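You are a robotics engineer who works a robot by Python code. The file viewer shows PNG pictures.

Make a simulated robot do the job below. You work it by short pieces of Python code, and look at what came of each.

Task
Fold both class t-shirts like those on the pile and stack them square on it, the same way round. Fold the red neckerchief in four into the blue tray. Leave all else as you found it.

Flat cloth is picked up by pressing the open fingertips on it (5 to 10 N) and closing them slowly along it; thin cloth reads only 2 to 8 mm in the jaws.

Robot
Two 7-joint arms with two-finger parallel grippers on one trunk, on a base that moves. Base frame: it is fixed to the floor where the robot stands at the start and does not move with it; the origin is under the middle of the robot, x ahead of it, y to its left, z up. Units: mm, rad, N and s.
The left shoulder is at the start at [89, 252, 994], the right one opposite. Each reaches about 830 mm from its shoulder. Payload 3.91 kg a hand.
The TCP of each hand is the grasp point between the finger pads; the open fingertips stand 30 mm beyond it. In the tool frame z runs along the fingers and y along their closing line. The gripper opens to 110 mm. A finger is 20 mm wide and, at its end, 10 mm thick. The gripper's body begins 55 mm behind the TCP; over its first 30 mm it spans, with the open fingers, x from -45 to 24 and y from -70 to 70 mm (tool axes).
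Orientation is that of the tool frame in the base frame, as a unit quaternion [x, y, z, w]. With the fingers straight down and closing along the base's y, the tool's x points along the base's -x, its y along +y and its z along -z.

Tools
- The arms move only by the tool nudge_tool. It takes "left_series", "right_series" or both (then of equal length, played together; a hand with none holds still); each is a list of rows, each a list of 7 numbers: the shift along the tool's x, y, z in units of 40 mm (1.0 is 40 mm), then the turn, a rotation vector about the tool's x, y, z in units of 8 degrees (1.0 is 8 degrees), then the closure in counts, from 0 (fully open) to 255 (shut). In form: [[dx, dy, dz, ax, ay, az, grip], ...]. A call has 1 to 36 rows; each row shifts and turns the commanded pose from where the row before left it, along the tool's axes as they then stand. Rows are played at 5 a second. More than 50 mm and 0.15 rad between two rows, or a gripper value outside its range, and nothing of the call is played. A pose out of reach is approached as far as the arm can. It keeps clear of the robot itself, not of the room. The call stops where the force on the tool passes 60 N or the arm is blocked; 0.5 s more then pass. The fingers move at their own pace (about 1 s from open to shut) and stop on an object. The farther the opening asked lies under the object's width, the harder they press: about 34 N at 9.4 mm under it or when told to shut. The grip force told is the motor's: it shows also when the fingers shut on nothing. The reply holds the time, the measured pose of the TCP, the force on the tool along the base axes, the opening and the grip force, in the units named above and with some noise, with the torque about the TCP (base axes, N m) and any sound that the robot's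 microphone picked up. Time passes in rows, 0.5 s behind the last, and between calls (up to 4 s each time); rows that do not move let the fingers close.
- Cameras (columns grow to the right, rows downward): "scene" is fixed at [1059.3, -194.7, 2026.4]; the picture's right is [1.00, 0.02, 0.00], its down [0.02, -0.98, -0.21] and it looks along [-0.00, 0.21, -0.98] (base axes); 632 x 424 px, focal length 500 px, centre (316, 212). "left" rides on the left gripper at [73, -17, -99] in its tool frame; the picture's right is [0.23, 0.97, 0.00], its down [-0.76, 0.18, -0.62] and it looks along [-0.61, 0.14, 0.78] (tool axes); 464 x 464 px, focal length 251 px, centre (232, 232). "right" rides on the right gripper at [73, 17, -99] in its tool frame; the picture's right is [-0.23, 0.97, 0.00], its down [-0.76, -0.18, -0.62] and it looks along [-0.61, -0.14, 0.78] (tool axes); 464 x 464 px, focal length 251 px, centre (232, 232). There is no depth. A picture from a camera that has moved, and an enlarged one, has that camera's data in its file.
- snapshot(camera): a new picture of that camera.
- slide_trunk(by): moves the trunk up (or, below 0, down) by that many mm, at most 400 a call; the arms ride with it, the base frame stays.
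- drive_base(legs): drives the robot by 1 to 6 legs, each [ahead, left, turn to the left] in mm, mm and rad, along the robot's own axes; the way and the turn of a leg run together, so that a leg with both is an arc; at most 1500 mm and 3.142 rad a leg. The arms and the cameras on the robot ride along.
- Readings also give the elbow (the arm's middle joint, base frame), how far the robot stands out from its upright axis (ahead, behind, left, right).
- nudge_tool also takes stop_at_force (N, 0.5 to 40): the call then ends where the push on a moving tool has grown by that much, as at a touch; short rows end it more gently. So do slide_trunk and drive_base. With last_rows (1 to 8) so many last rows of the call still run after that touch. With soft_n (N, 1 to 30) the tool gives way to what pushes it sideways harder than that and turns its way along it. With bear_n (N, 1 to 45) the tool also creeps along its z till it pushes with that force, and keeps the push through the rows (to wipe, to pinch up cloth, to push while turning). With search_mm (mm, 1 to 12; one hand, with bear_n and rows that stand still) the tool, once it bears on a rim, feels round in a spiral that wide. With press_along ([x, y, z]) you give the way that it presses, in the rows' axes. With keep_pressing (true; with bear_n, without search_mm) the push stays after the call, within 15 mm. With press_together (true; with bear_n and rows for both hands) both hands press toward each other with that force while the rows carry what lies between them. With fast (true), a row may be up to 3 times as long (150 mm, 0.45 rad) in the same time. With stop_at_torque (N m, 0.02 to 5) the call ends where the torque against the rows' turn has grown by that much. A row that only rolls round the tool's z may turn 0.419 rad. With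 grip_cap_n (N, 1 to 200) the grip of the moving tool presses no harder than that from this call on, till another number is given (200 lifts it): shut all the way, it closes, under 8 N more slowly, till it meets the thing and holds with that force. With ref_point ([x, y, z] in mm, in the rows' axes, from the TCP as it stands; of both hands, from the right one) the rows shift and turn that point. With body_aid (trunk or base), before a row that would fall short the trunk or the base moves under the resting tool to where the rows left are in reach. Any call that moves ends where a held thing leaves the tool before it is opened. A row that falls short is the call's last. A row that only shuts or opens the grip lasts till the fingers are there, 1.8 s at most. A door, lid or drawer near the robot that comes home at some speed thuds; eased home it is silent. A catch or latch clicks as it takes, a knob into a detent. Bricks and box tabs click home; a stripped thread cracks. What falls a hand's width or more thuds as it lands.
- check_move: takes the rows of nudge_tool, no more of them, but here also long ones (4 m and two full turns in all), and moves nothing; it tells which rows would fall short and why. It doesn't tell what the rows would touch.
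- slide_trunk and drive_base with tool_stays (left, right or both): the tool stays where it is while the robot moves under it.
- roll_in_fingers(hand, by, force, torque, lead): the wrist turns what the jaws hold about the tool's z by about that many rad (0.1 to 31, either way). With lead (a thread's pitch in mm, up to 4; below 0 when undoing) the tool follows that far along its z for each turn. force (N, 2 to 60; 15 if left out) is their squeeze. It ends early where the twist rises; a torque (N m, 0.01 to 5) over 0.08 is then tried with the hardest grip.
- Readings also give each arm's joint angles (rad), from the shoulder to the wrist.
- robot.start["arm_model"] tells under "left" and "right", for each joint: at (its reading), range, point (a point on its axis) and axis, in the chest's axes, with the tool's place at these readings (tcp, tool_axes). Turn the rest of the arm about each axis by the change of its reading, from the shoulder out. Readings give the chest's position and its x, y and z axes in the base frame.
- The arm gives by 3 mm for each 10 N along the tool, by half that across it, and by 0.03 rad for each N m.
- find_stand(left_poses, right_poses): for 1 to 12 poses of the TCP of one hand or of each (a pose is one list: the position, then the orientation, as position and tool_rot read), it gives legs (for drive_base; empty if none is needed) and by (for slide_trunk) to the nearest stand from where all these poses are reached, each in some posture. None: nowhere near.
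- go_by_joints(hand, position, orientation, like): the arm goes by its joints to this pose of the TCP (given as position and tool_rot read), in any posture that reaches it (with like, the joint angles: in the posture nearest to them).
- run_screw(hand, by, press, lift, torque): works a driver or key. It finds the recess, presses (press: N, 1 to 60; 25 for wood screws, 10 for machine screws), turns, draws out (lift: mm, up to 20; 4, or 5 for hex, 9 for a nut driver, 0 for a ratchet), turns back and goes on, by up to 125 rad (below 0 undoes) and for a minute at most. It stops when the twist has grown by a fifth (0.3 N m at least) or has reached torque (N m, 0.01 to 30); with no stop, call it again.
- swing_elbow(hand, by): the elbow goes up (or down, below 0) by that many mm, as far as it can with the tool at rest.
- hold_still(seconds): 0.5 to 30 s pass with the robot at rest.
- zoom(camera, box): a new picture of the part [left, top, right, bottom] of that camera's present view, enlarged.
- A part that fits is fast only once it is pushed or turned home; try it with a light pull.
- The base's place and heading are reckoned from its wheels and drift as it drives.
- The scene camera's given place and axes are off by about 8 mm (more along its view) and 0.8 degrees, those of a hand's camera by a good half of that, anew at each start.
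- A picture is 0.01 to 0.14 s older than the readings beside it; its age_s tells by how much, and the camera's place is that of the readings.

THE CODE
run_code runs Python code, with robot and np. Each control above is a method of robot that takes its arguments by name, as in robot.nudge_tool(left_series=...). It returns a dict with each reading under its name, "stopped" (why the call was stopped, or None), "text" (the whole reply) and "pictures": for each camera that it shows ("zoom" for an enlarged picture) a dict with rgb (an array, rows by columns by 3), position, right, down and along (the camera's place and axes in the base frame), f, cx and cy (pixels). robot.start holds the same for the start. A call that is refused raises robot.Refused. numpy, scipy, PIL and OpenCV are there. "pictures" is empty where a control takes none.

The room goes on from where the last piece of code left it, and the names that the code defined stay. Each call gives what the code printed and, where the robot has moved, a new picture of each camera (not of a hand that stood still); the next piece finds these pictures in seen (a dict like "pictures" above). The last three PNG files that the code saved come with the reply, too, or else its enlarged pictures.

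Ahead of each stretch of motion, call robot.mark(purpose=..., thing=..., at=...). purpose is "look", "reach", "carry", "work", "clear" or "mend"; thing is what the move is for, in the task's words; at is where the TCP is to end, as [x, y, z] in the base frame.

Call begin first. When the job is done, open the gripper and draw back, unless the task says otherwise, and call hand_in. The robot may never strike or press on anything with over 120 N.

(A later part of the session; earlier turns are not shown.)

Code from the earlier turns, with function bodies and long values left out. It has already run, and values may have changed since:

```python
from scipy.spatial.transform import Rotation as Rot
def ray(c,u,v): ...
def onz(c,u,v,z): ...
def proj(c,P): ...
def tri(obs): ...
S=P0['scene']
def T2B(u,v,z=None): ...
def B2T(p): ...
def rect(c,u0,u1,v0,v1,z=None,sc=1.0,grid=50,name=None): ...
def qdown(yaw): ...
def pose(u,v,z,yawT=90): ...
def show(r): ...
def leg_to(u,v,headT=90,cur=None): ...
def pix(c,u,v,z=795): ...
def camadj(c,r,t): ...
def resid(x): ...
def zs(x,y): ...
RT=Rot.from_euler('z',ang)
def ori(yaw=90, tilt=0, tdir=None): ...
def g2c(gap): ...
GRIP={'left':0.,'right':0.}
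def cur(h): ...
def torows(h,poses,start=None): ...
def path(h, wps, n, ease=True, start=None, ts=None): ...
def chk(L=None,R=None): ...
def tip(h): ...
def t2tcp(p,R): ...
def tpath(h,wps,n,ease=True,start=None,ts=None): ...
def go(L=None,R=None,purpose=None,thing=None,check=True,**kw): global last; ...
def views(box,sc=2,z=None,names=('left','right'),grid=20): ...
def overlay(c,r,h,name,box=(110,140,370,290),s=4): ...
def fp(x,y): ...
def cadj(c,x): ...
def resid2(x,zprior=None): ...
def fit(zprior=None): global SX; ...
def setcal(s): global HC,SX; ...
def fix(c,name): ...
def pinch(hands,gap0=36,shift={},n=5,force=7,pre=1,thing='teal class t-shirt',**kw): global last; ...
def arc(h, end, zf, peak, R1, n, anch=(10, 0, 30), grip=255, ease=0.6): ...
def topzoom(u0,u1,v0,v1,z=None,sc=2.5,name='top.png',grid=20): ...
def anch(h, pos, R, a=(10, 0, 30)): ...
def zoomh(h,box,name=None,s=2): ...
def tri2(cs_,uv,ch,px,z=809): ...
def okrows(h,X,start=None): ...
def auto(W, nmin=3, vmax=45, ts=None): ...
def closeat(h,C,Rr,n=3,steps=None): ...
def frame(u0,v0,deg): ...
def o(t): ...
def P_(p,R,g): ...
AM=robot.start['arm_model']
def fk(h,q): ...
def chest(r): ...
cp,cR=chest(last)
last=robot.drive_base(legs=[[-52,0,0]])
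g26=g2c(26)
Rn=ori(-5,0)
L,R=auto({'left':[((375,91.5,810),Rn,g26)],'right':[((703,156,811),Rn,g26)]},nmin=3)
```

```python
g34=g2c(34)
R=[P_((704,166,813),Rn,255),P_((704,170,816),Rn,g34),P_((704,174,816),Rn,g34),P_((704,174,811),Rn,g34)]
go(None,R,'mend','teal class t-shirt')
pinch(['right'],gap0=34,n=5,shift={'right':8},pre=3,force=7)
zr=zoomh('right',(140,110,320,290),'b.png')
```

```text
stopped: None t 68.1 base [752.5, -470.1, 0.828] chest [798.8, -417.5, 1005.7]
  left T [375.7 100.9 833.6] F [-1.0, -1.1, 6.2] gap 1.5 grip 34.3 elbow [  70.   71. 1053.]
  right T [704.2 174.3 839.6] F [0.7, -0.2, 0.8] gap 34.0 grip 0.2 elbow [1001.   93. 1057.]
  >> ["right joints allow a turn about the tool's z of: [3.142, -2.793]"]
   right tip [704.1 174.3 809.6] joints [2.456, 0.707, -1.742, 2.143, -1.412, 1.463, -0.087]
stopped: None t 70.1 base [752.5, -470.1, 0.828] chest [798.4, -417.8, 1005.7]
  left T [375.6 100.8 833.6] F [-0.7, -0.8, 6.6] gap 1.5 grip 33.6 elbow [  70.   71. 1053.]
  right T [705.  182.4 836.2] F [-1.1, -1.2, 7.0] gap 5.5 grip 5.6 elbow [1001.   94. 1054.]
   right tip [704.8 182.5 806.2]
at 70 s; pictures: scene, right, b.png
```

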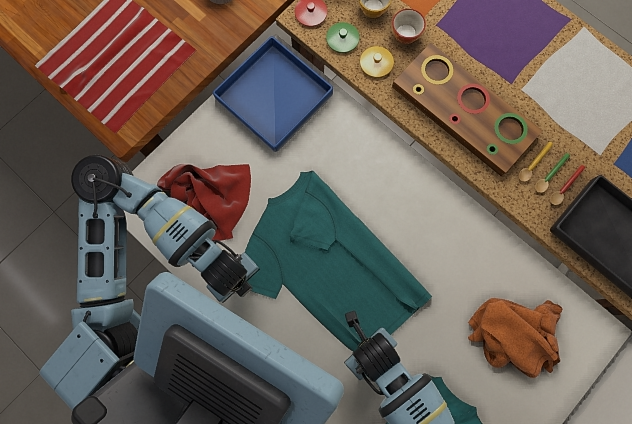

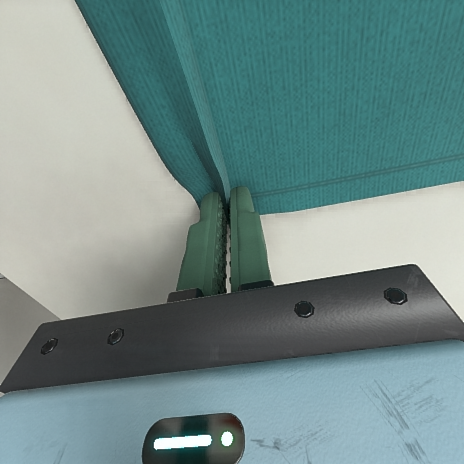

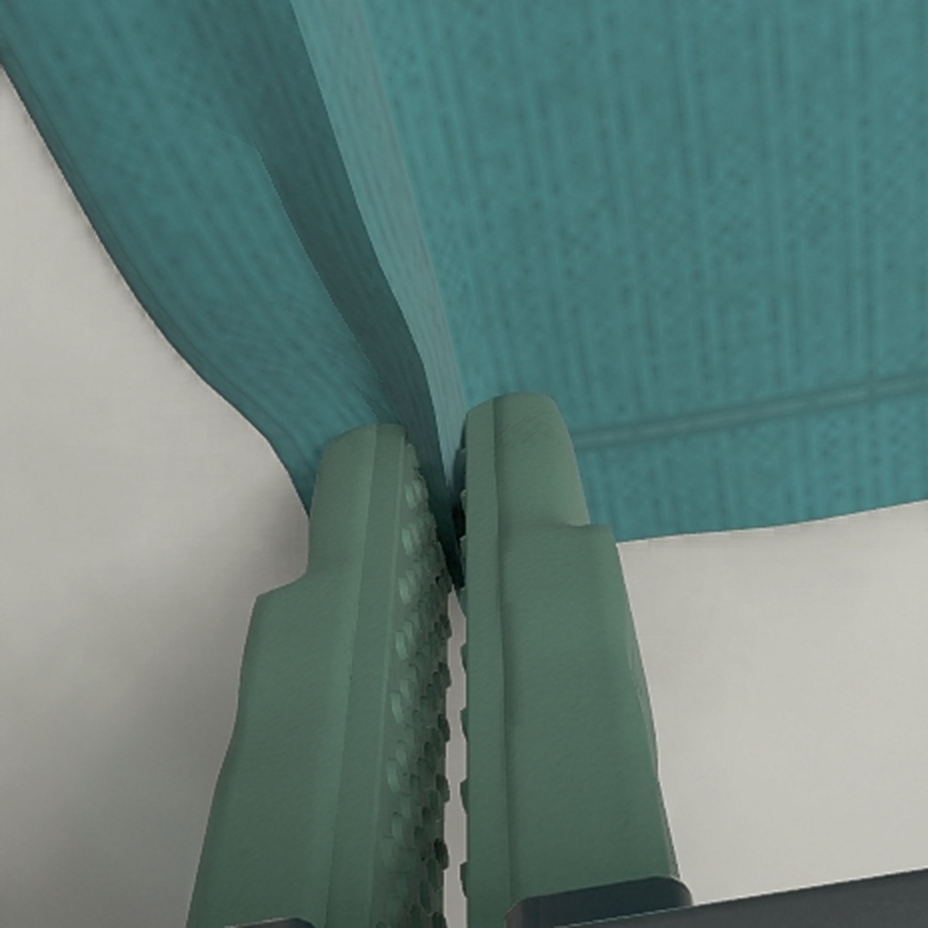

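```python
def on(t): return ori(-5,t,265)
L=tpath('left',[((380,165,858),on(3),255),((384,236,922),on(8),255)],10)
R=tpath('right',[((706,196,818),on(6),255),((707,208,828),on(12),255)],10)
go(L,R,'work','teal class t-shirt')
c=topzoom(240,760,100,460,sc=2.4)
```

```text
stopped: None t 72.6 base [752.5, -470.1, 0.828] chest [799.0, -417.2, 1005.7]
  left T [384.2 241.3 949.2] F [-0.4, -0.4, 0.1] gap 1.5 grip 33.9 elbow [ 127.  105. 1094.]
  right T [707.3 214.6 854.6] F [-0.1, -0.1, 0.3] gap 5.3 grip 5.2 elbow [ 982.  107. 1051.]
  >> ["left joints allow a turn about the tool's z of: [2.443, -3.665]", "right joints allow a turn about the tool's z of: [3.665, -2.793]"]
   left tip [384.  237.1 919.5] joints [2.566, 0.644, -1.63, 1.724, 2.007, -1.752, -0.543]
   right tip [706.9 208.3 825.3] joints [2.417, 0.637, -1.707, 1.838, -1.208, 1.588, -0.316]
at 73 s; pictures: scene, right, left, top.png
```

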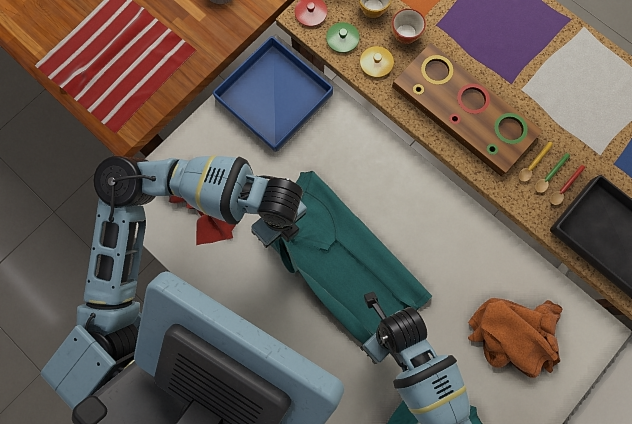

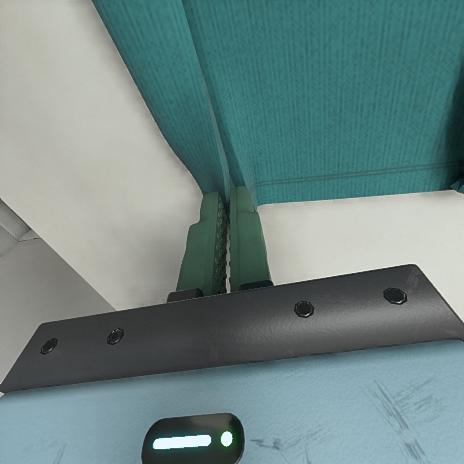

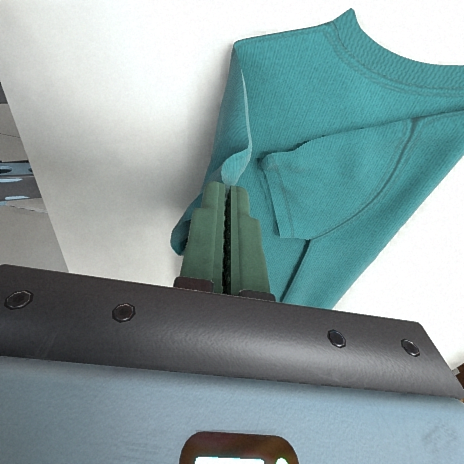

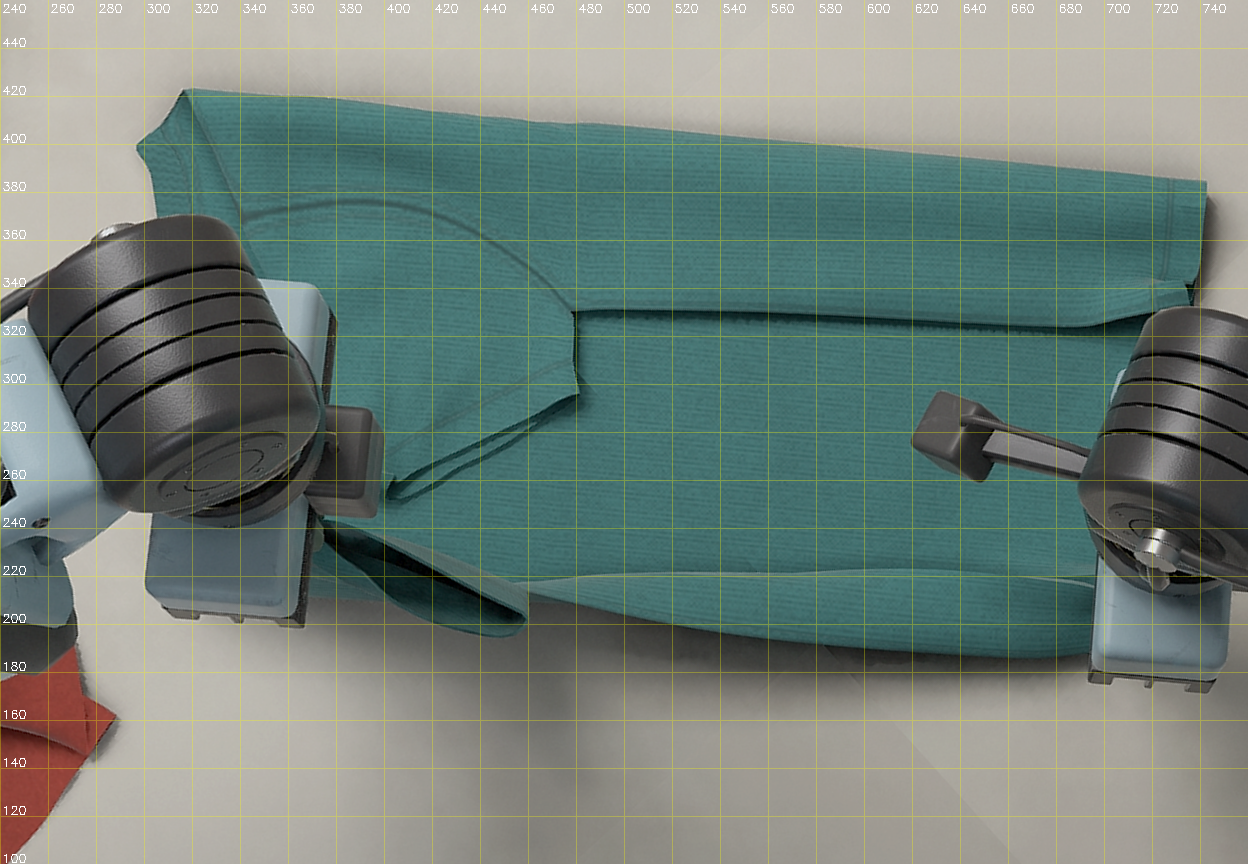

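```python
L=tpath('left',[((389,305,876),on(14),255),((394,368,822),on(17),255)],11)
R=tpath('right',[((709,218,824),on(12),255),((710,226,821),on(12),255)],11)
go(L,R,'work','teal class t-shirt')
c=topzoom(240,760,150,460,sc=2.4)
zr=zoomh('right',(100,40,340,280),'b.png')
```

```text
stopped: None t 75.9 base [752.6, -470.1, 0.828] chest [798.9, -417.3, 1006.2]
  left T [394.1 375.8 849.2] F [-0.8, -0.7, 0.8] gap 1.5 grip 33.6 elbow [ 247.  164. 1029.]
  right T [711.4 232.2 851. ] F [0.2, 0.3, 0.7] gap 5.3 grip 4.9 elbow [ 978.  111. 1047.]
  >> ["left joints allow a turn about the tool's z of: [1.92, -4.189]", "right joints allow a turn about the tool's z of: [3.665, -2.618]"]
   left tip [393.1 366.8 820.6] joints [2.32, 0.26, -1.716, 0.873, 1.883, -1.824, -1.025]
   right tip [710.8 226.  821.7] joints [2.4, 0.625, -1.707, 1.768, -1.218, 1.597, -0.365]
at 77 s; pictures: scene, right, left, top.png, b.png
```

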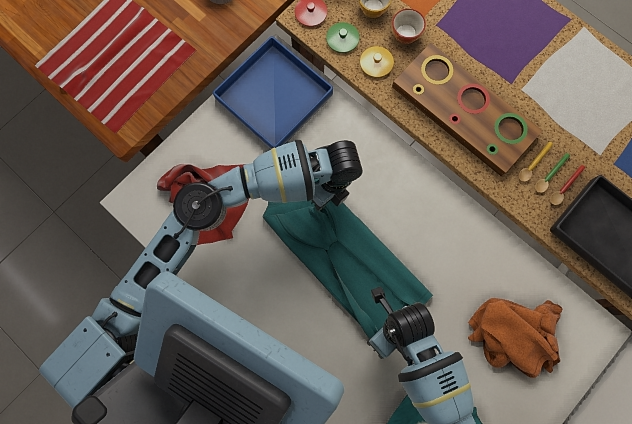

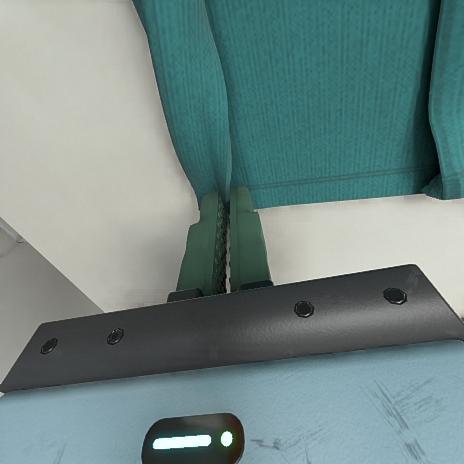

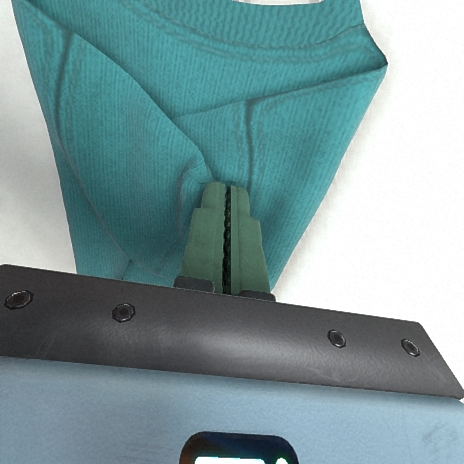

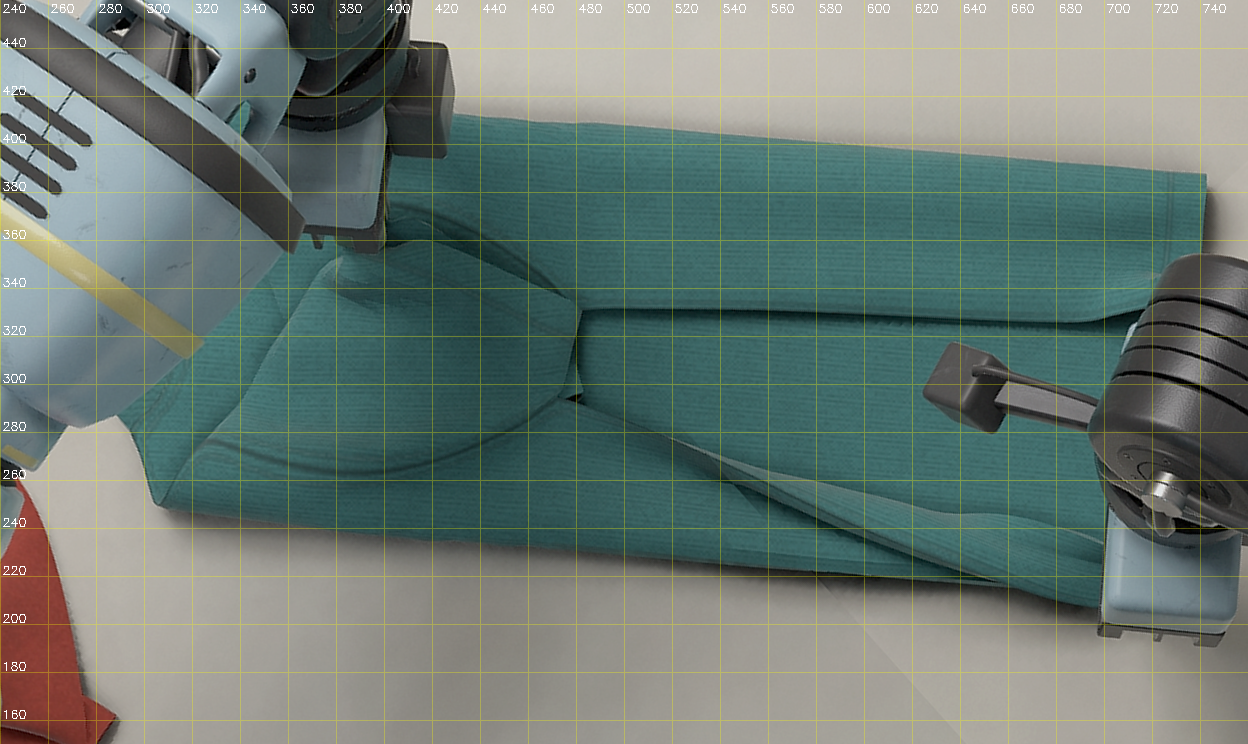

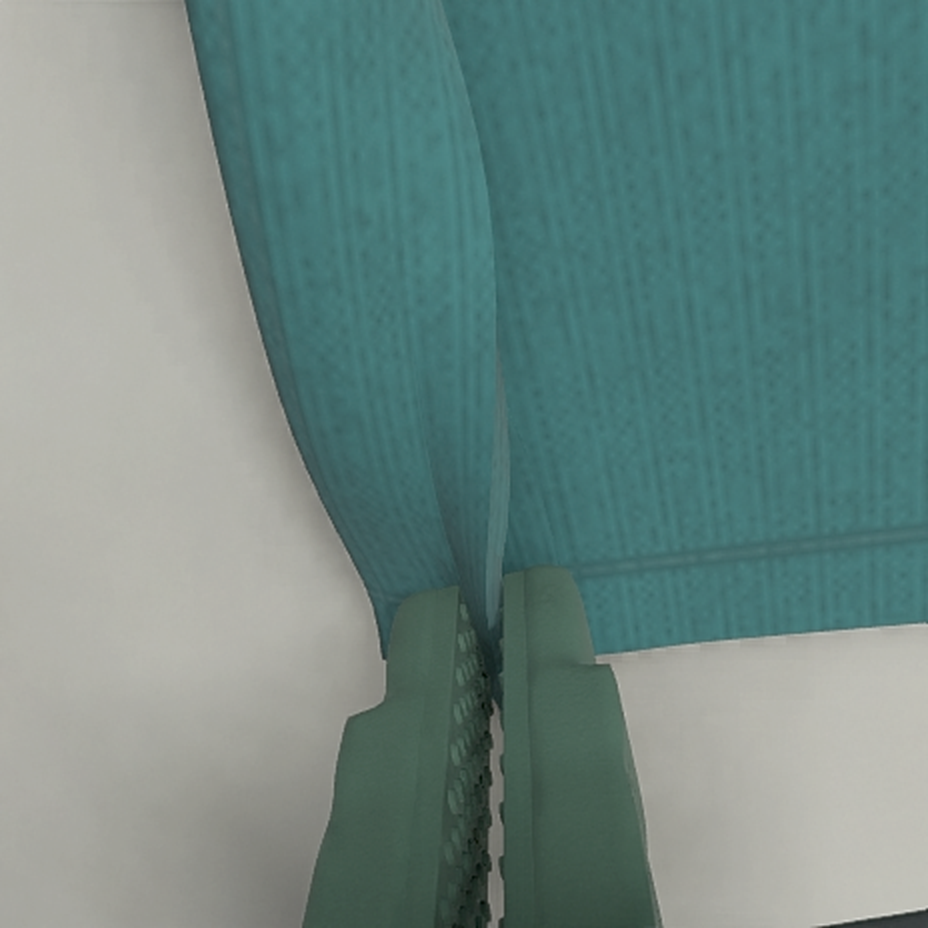

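```python
pl,RL=tip('left');pr,RR=tip('right');g45=g2c(45)
Rs=ori(-5,10,85)
def fing_tip(pos,R,gap,side):
    # tip centre such that the inner lower edge of the finger on that side (tool y sign) is at pos
    return np.array(pos,float)-RT.inv().apply(R.apply([0,side*gap/2,0]))
L=[P_(pl+[0,4,0],RL,255),P_(pl+[1,9,0],RL,255),P_(pl+[1,11,0],RL,g2c(20)),P_(pl+[1,16,1],RL,g2c(20)),P_(pl+[2,26,3],RL,g2c(24))]
GRIP['left']=g2c(24)
L+=tpath('left',[(pl+[0,34,30],on(10),g2c(30)),(pl+[-60,20,90],on(0),g34)],9,start=(pl+[2,26,3],RL))
R=[P_(fing_tip((710,223,820),on(6),18,-1),on(6),g2c(18)),P_(fing_tip((710,223,818),on(0),30,-1),on(0),g2c(30)),P_(fing_tip((710,223,816),ori(-5,5,85),42,-1),ori(-5,5,85),g45),P_(fing_tip((710,224,814.5),Rs,45,-1),Rs,g45)]
R+=[P_(fing_tip((710+0.08*d,224+d,814.5-min(d,30)/30),Rs,45,-1),Rs,g45) for d in (7,17,28,40,52,62)]
R+=[P_(fing_tip((715,224+d,z),Rs,45,-1),Rs,g45) for d,z in ((68,822),(70,845),(66,875),(60,895))]
print(len(L),len(R))
go(L,R,'work','teal class t-shirt')
c=topzoom(240,760,150,460,sc=2.4)
```

```text
14 14
stopped: None t 80.3 base [752.5, -470.2, 0.828] chest [798.9, -417.3, 1005.8]
  left T [332.9 386.8 942. ] F [0.0, -0.4, 0.5] gap 33.5 grip 0.1 elbow [ 168.  129. 1087.]
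  right T [715.9 301.  928.5] F [0.1, 0.0, 0.3] gap 44.7 grip 0.1 elbow [ 972.  102. 1093.]
  >> ["left joints allow a turn about the tool's z of: [1.92, -4.014]", "right joints allow a turn about the tool's z of: [3.491, -2.618]"]
   left tip [332.9 387.  912. ] joints [2.524, 0.508, -1.716, 1.166, 1.822, -1.688, -0.993]
   right tip [716.4 306.1 898.9] joints [2.559, 0.604, -1.688, 1.717, -1.426, 1.55, -0.398]
at 81 s; pictures: scene, right, left, top.png
```

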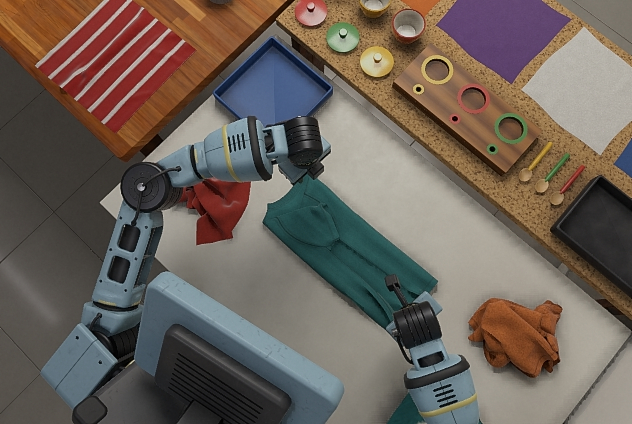

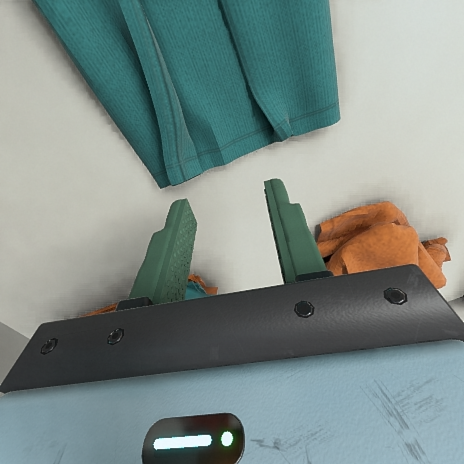

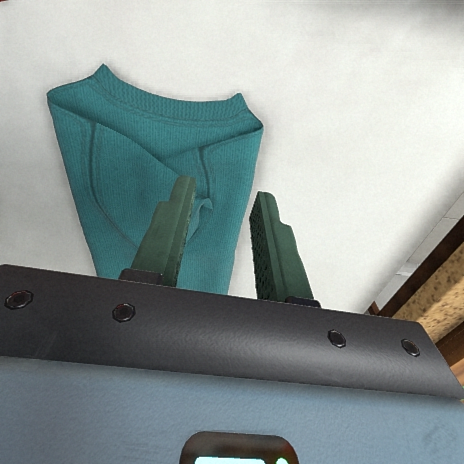

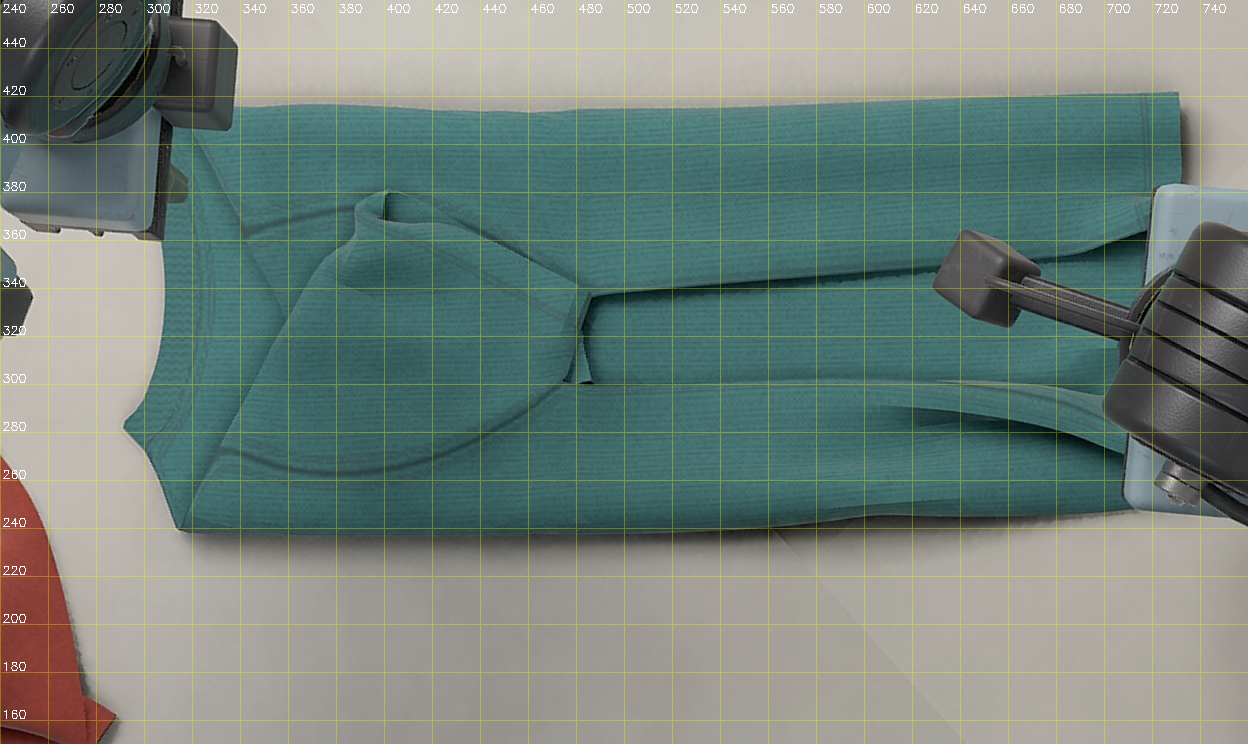

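```python
views({'left':(260,460,210,450),'right':(600,800,210,450)},sc=3.5,z=812,grid=20)
zr=zoomh('right',(120,20,350,250),'b.png')
```

```text
at 81 s; pictures: left_r.png, right_r.png, b.png
```

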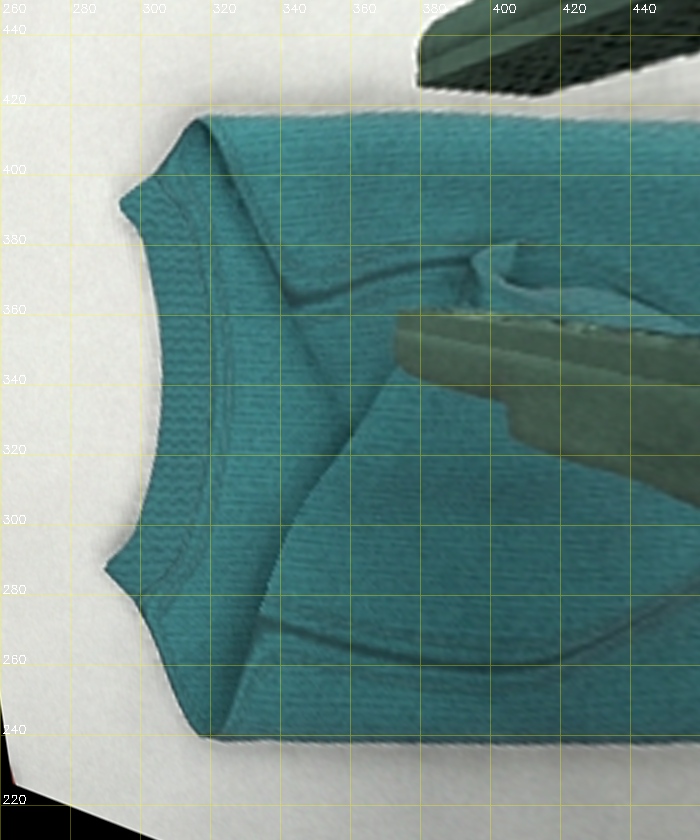

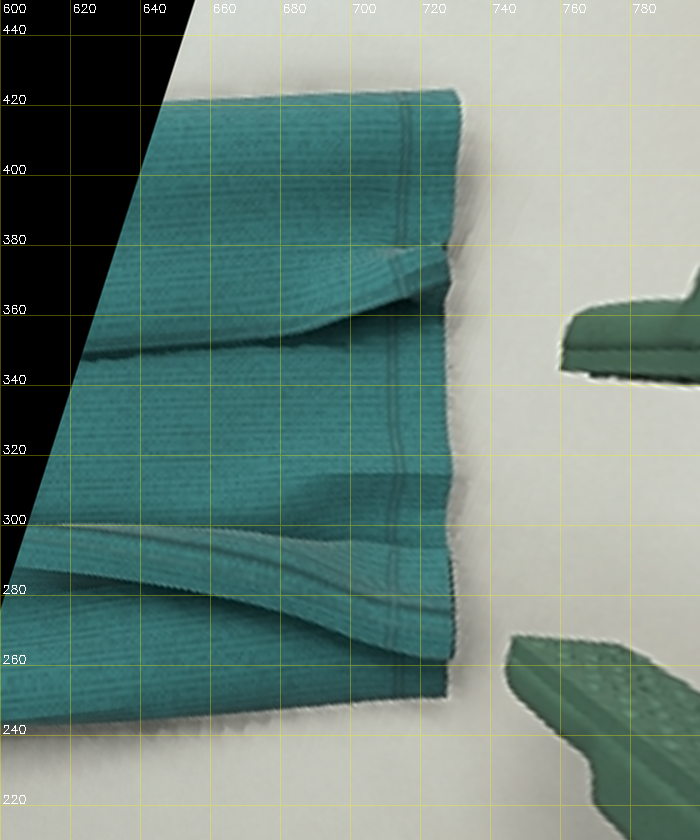

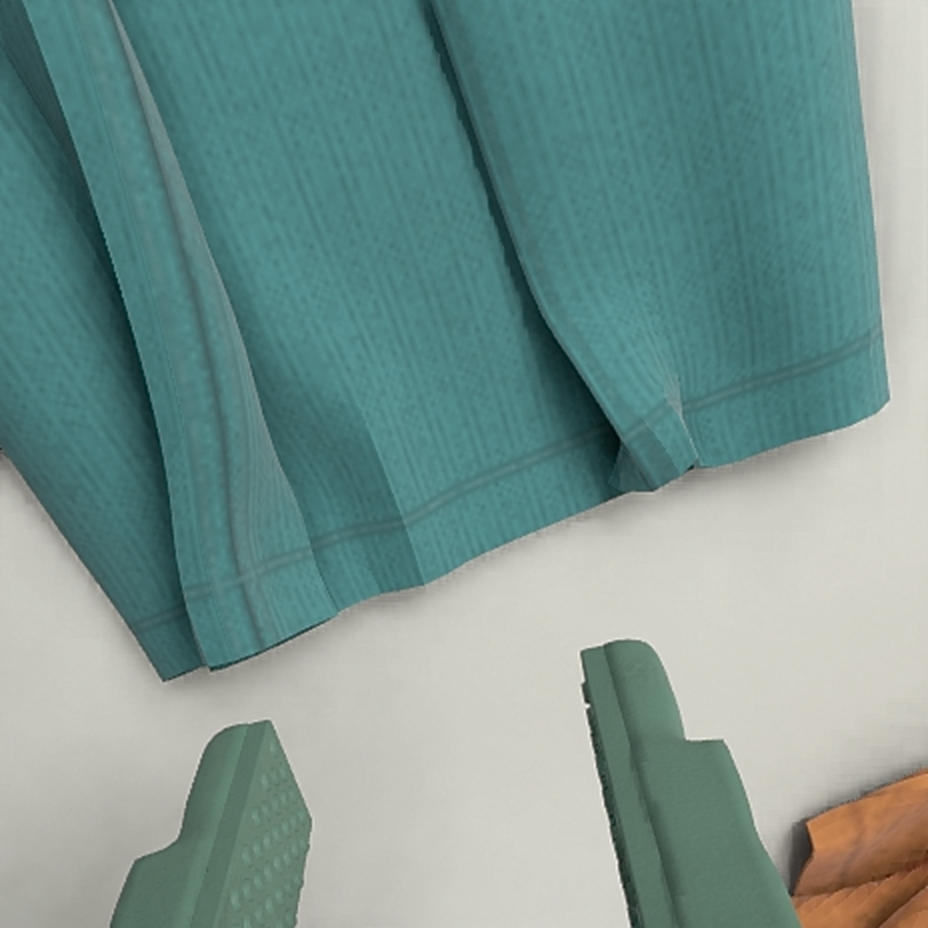

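```python
g100=g2c(100);R0=ori(1,0)
pL=np.array([362,328,816.]);pR=np.array([632,333,816.]);c0=np.array([510,330.5,0]);c1=np.array([555,268,0])
L,R=auto({'left':[(pL+[-8,15,35],R0,g100),(pL,R0,g100)],'right':[(pR+[20,0,35],R0,g100),(pR,R0,g100)]},nmin=8)
def rigid(p,n,deg,g,yaw0=1):
    out=[]
    for k in np.arange(1,n+1)/n:
        k=0.5*k+0.5*(3*k*k-2*k**3);r=Rot.from_euler('z',deg*k,degrees=True)
        out.append(P_(r.apply(p-c0)+c0+(c1-c0)*k,ori(yaw0+deg*k,0),g))
    return out
print(chk(L+rigid(pL,22,89,g100),R+rigid(pR,22,89,g100))['text'])
go(L,R,'reach','teal class t-shirt')
```

```text
every row is in reach
stopped: None t 83.0 base [752.5, -470.1, 0.828] chest [799.0, -417.2, 1005.3]
  left T [362.9 327.4 845.6] F [-0.1, 0.1, 0.2] gap 98.7 grip 0.1 elbow [ 134.  121. 1052.]
  right T [631.7 333.1 845.9] F [0.0, 0.1, 0.9] gap 100.0 grip 0.0 elbow [ 881.  151. 1046.]
  >> ["left joints allow a turn about the tool's z of: [2.269, -3.665]", "right joints allow a turn about the tool's z of: [3.665, -2.443]"]
   left tip [362.9 327.5 815.6] joints [2.426, 0.62, -1.775, 1.564, 1.754, -1.499, -0.625]
   right tip [631.7 333.2 815.9] joints [2.375, 0.311, -1.71, 1.377, -1.395, 1.518, -0.546]
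at 83 s; pictures: scene, right, left
```

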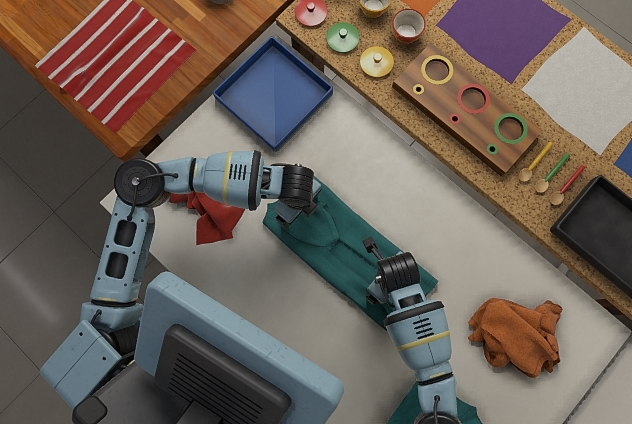

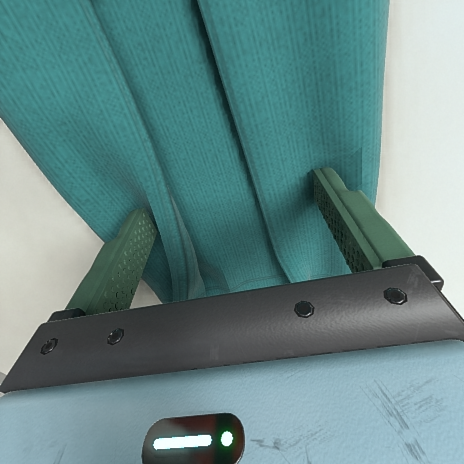

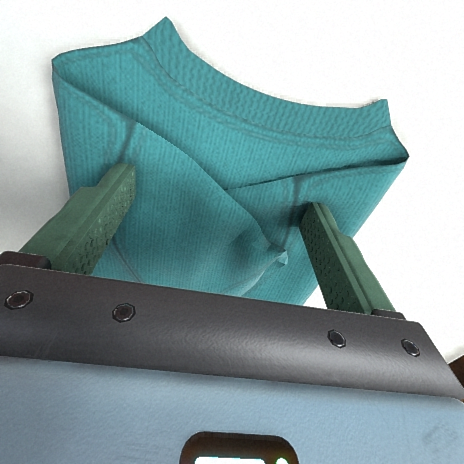

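```python
RLs=rigid(pL,22,89,g100);RRs=rigid(pR,22,89,g100)
def flat(X,h):
    z=cur(h)[0][2];return [(np.r_[p[:2],z],R,g) for p,R,g in X]
def still(h,n): p,R=cur(h);return [(p,R,GRIP[h])]*n
go(still('left',3)+flat(RLs[:8],'left'),still('right',3)+flat(RRs[:8],'right'),'work','teal class t-shirt',bear_n=3)
c=topzoom(240,760,100,500,sc=2)
```

```text
stopped: None t 85.9 base [752.5, -470.1, 0.828] chest [798.9, -417.4, 1005.4]
  left T [397.8 234.5 837. ] F [-0.5, 0.5, 2.0] gap 98.7 grip 0.1 elbow [ 117.  109. 1055.]
  right T [629.8 371.9 840.1] F [0.0, -0.5, 2.4] gap 100.0 grip 0.1 elbow [ 853.  159. 1033.]
  >> ["left joints allow a turn about the tool's z of: [3.142, -2.793]", "right joints allow a turn about the tool's z of: [4.189, -1.745]"]
   left tip [397.9 234.6 807. ] joints [2.445, 0.679, -1.77, 1.941, 1.733, -1.463, 0.215]
   right tip [629.7 371.9 810.1] joints [2.33, 0.225, -1.682, 1.148, -1.422, 1.546, -1.201]
at 86 s; pictures: scene, right, left, top.png
```

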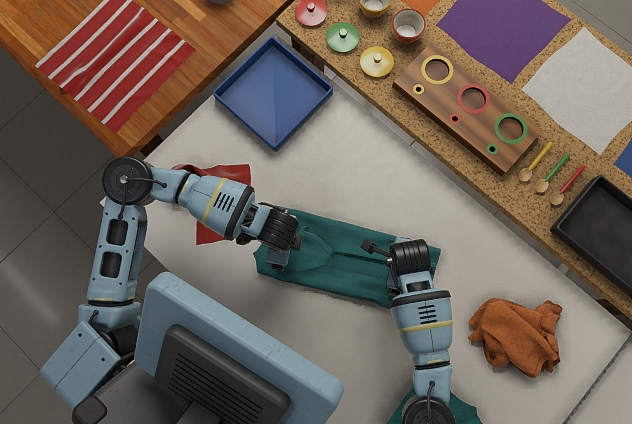

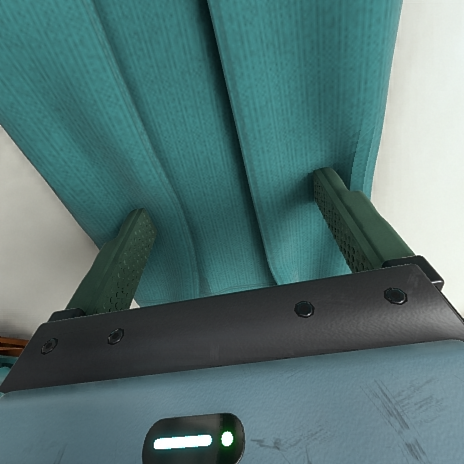

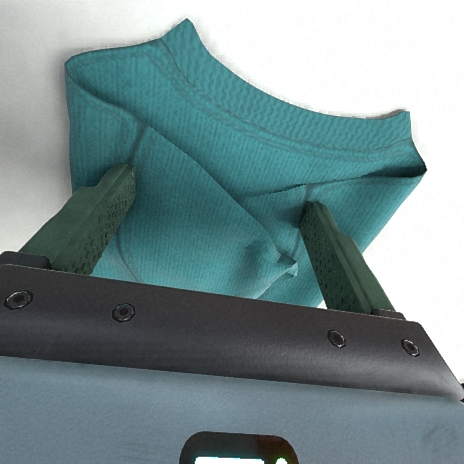

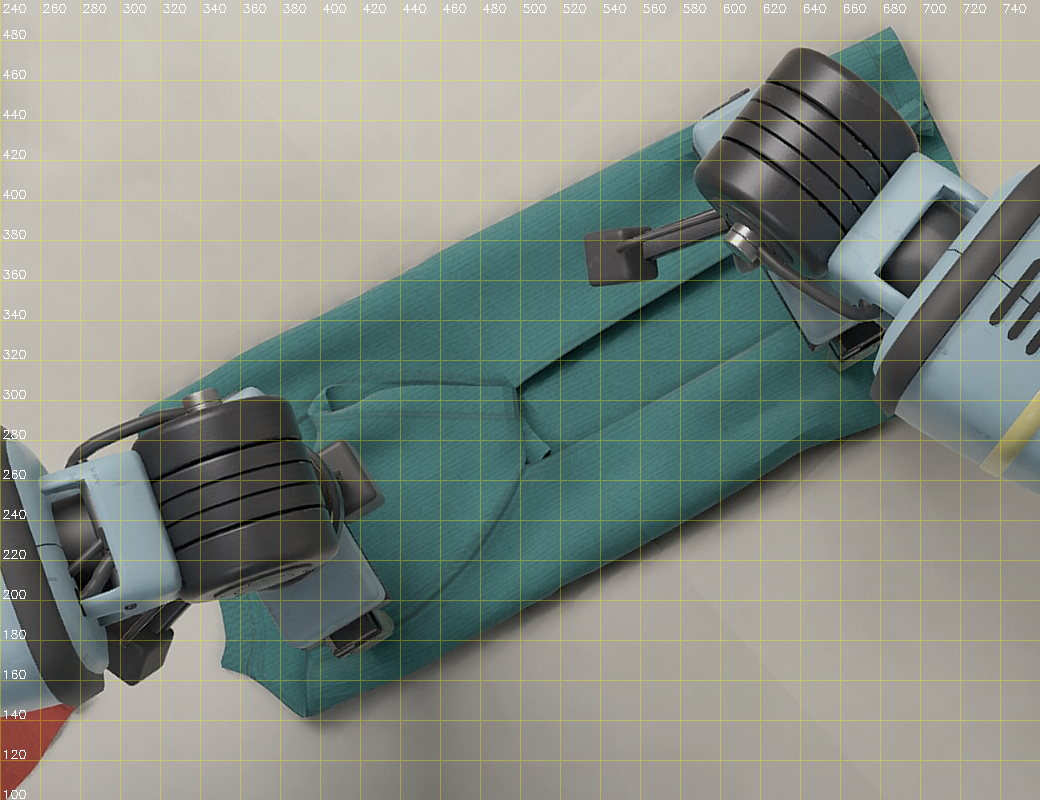

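```python
go(flat(RLs[8:],'left'),flat(RRs[8:],'right'),'work','teal class t-shirt',bear_n=3.5)
c=topzoom(380,760,0,520,sc=1.8)
```

```text
stopped: None t 89.2 base [752.5, -470.1, 0.828] chest [798.9, -417.4, 1005.4]
  left T [553.9 119.3 836.5] F [-0.9, 0.7, 3.8] gap 98.6 grip 0.0 elbow [ 252.  156. 1078.]
  right T [554.9 389.9 839.2] F [1.2, -0.9, 3.8] gap 100.0 grip 0.0 elbow [ 762.  161. 1021.]
  >> ["left joints allow a turn about the tool's z of: [4.712, -1.396]", "right joints allow a turn about the tool's z of: [5.411, -0.698]"]
   left tip [553.9 119.  806.5] joints [2.473, 0.244, -1.716, 2.053, 1.782, -1.382, 1.778]
   right tip [554.7 389.8 809.2] joints [2.292, -0.049, -1.635, 0.792, -1.454, 1.583, -2.316]
at 89 s; pictures: scene, right, left, top.png
```

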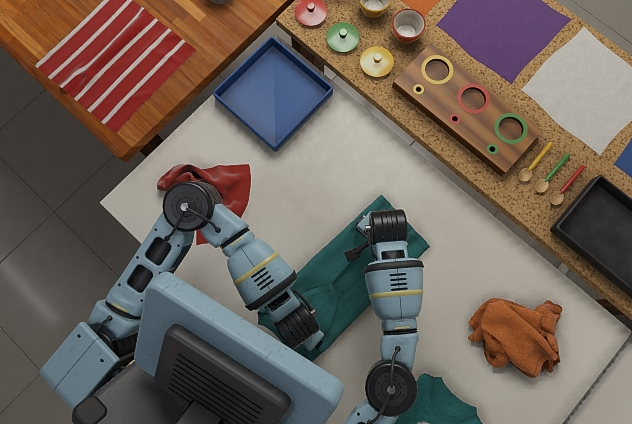

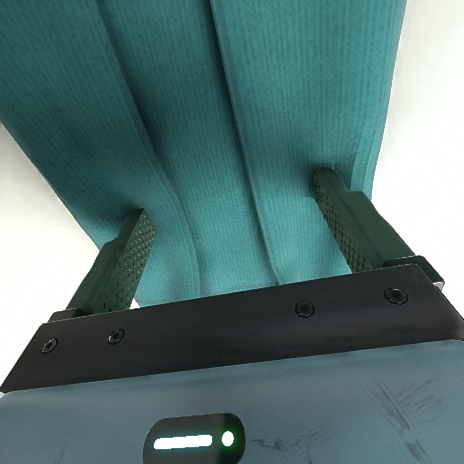

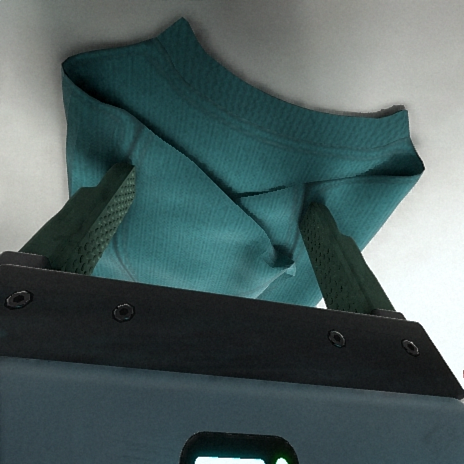

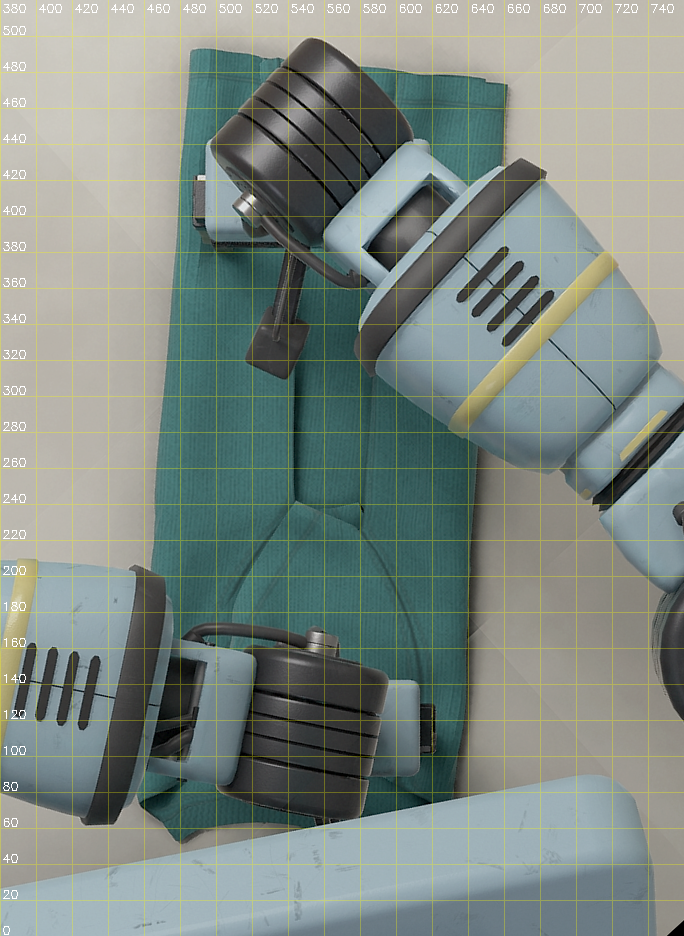

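```python
views({'left':(420,680,20,180),'right':(440,700,300,520)},sc=3.5,z=810,grid=20)
pL=tip('left')[0];pR=tip('right')[0]
c0=np.array([548,68,0]);c1=np.array([553,-12,0])
XL=rigid(pL,8,3.5,g100,90);XR=rigid(pR,8,3.5,g100,90)
print(XL[-1][0],XR[-1][0]);print(chk(XL,XR)['text'])
cs=fix(S,'scene')
for px in((100.5,202.5),(212,313),(325,424),(631,331),(563,423)): print(np.round(B2T(onz(cs,*px,806)),1))
```

```text
[555.74548109  39.24809424 836.50156148] [540.05821989 309.62037423 839.20048007]
every row is in reach
[-24.1   1.  806. ]
[377.7  -2.6 806. ]
[745.9  -4.3 806. ]
[1142.2  638.8  806. ]
[1145.6  364.8  806. ]
at 89 s; pictures: scene, left_r.png, right_r.png
```

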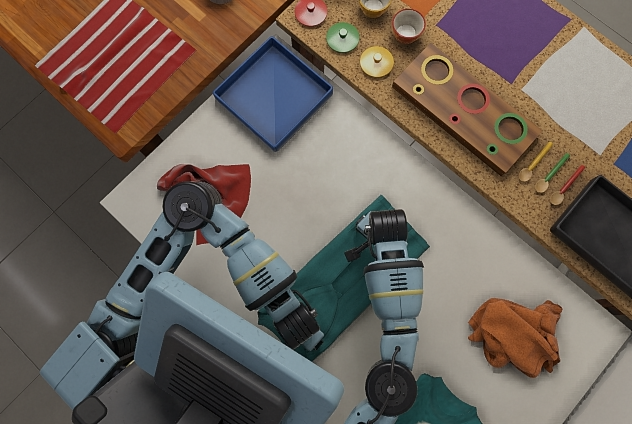

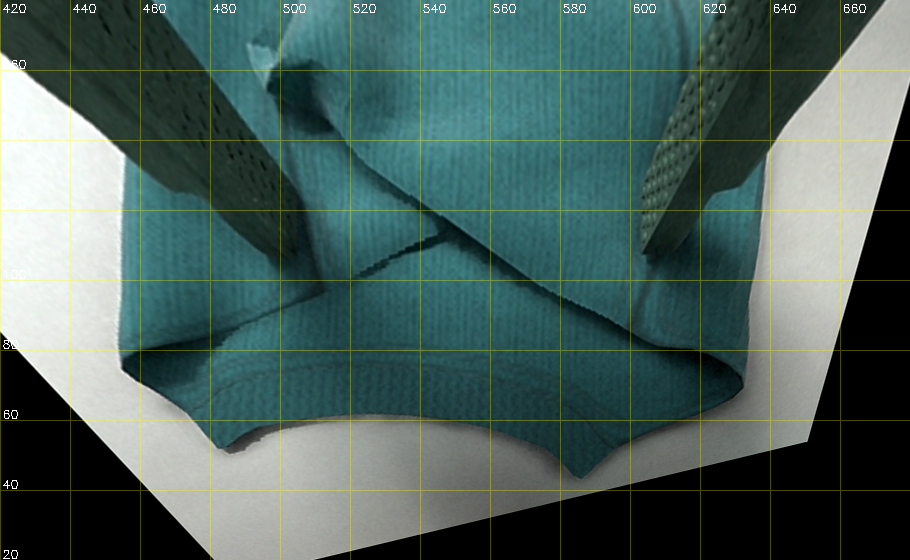

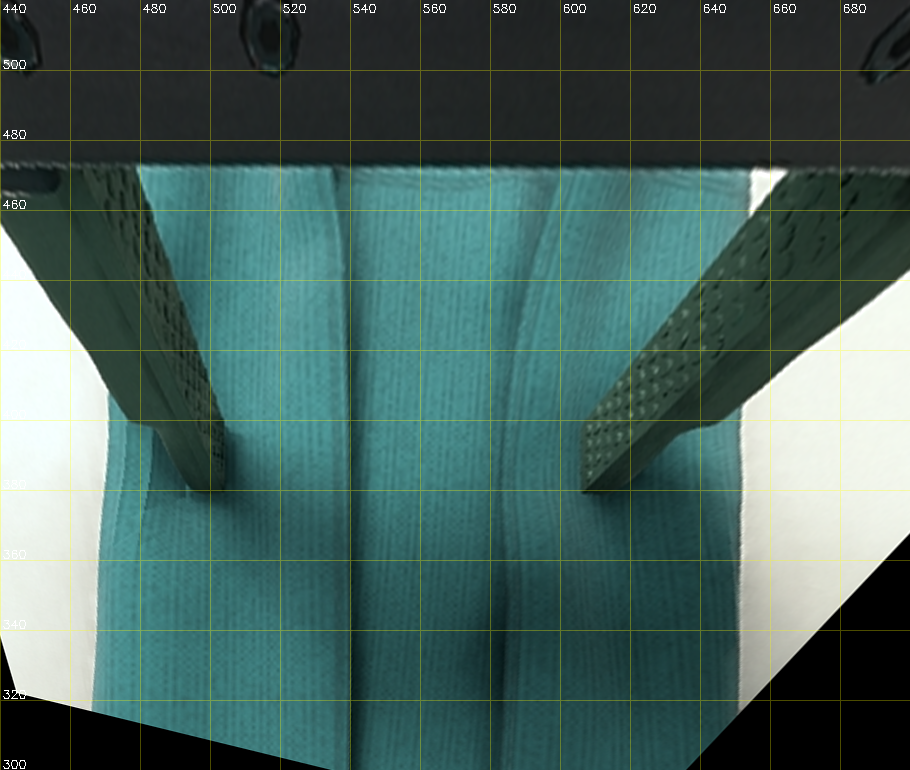

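```python
c0=np.array([544,73,0]);c1=np.array([550,-23,0])
XL=rigid(pL,8,3.3,g100,90);XR=rigid(pR,8,3.3,g100,90)
go(XL,XR,'work','teal class t-shirt',bear_n=3.5)
c=topzoom(380,760,0,440,sc=2)
```

```text
stopped: None t 91.3 base [752.5, -470.1, 0.828] chest [798.9, -417.2, 1005.3]
  left T [557.   24.1 836.1] F [0.9, 0.4, 3.5] gap 98.7 grip 0.1 elbow [ 284.  156. 1090.]
  right T [542.  294.6 839.3] F [0.7, 0.3, 3.9] gap 100.0 grip 0.1 elbow [ 820.  162. 1030.]
  >> ["left joints allow a turn about the tool's z of: [5.236, -0.873]", "right joints allow a turn about the tool's z of: [5.061, -0.873]"]
   left tip [557.1  24.1 806.1] joints [2.503, 0.148, -1.663, 2.293, 1.766, -1.337, 2.178]
   right tip [542.1 294.8 809.3] joints [2.314, 0.127, -1.621, 1.37, -1.459, 1.56, -1.972]
at 91 s; pictures: scene, right, left, top.png
```

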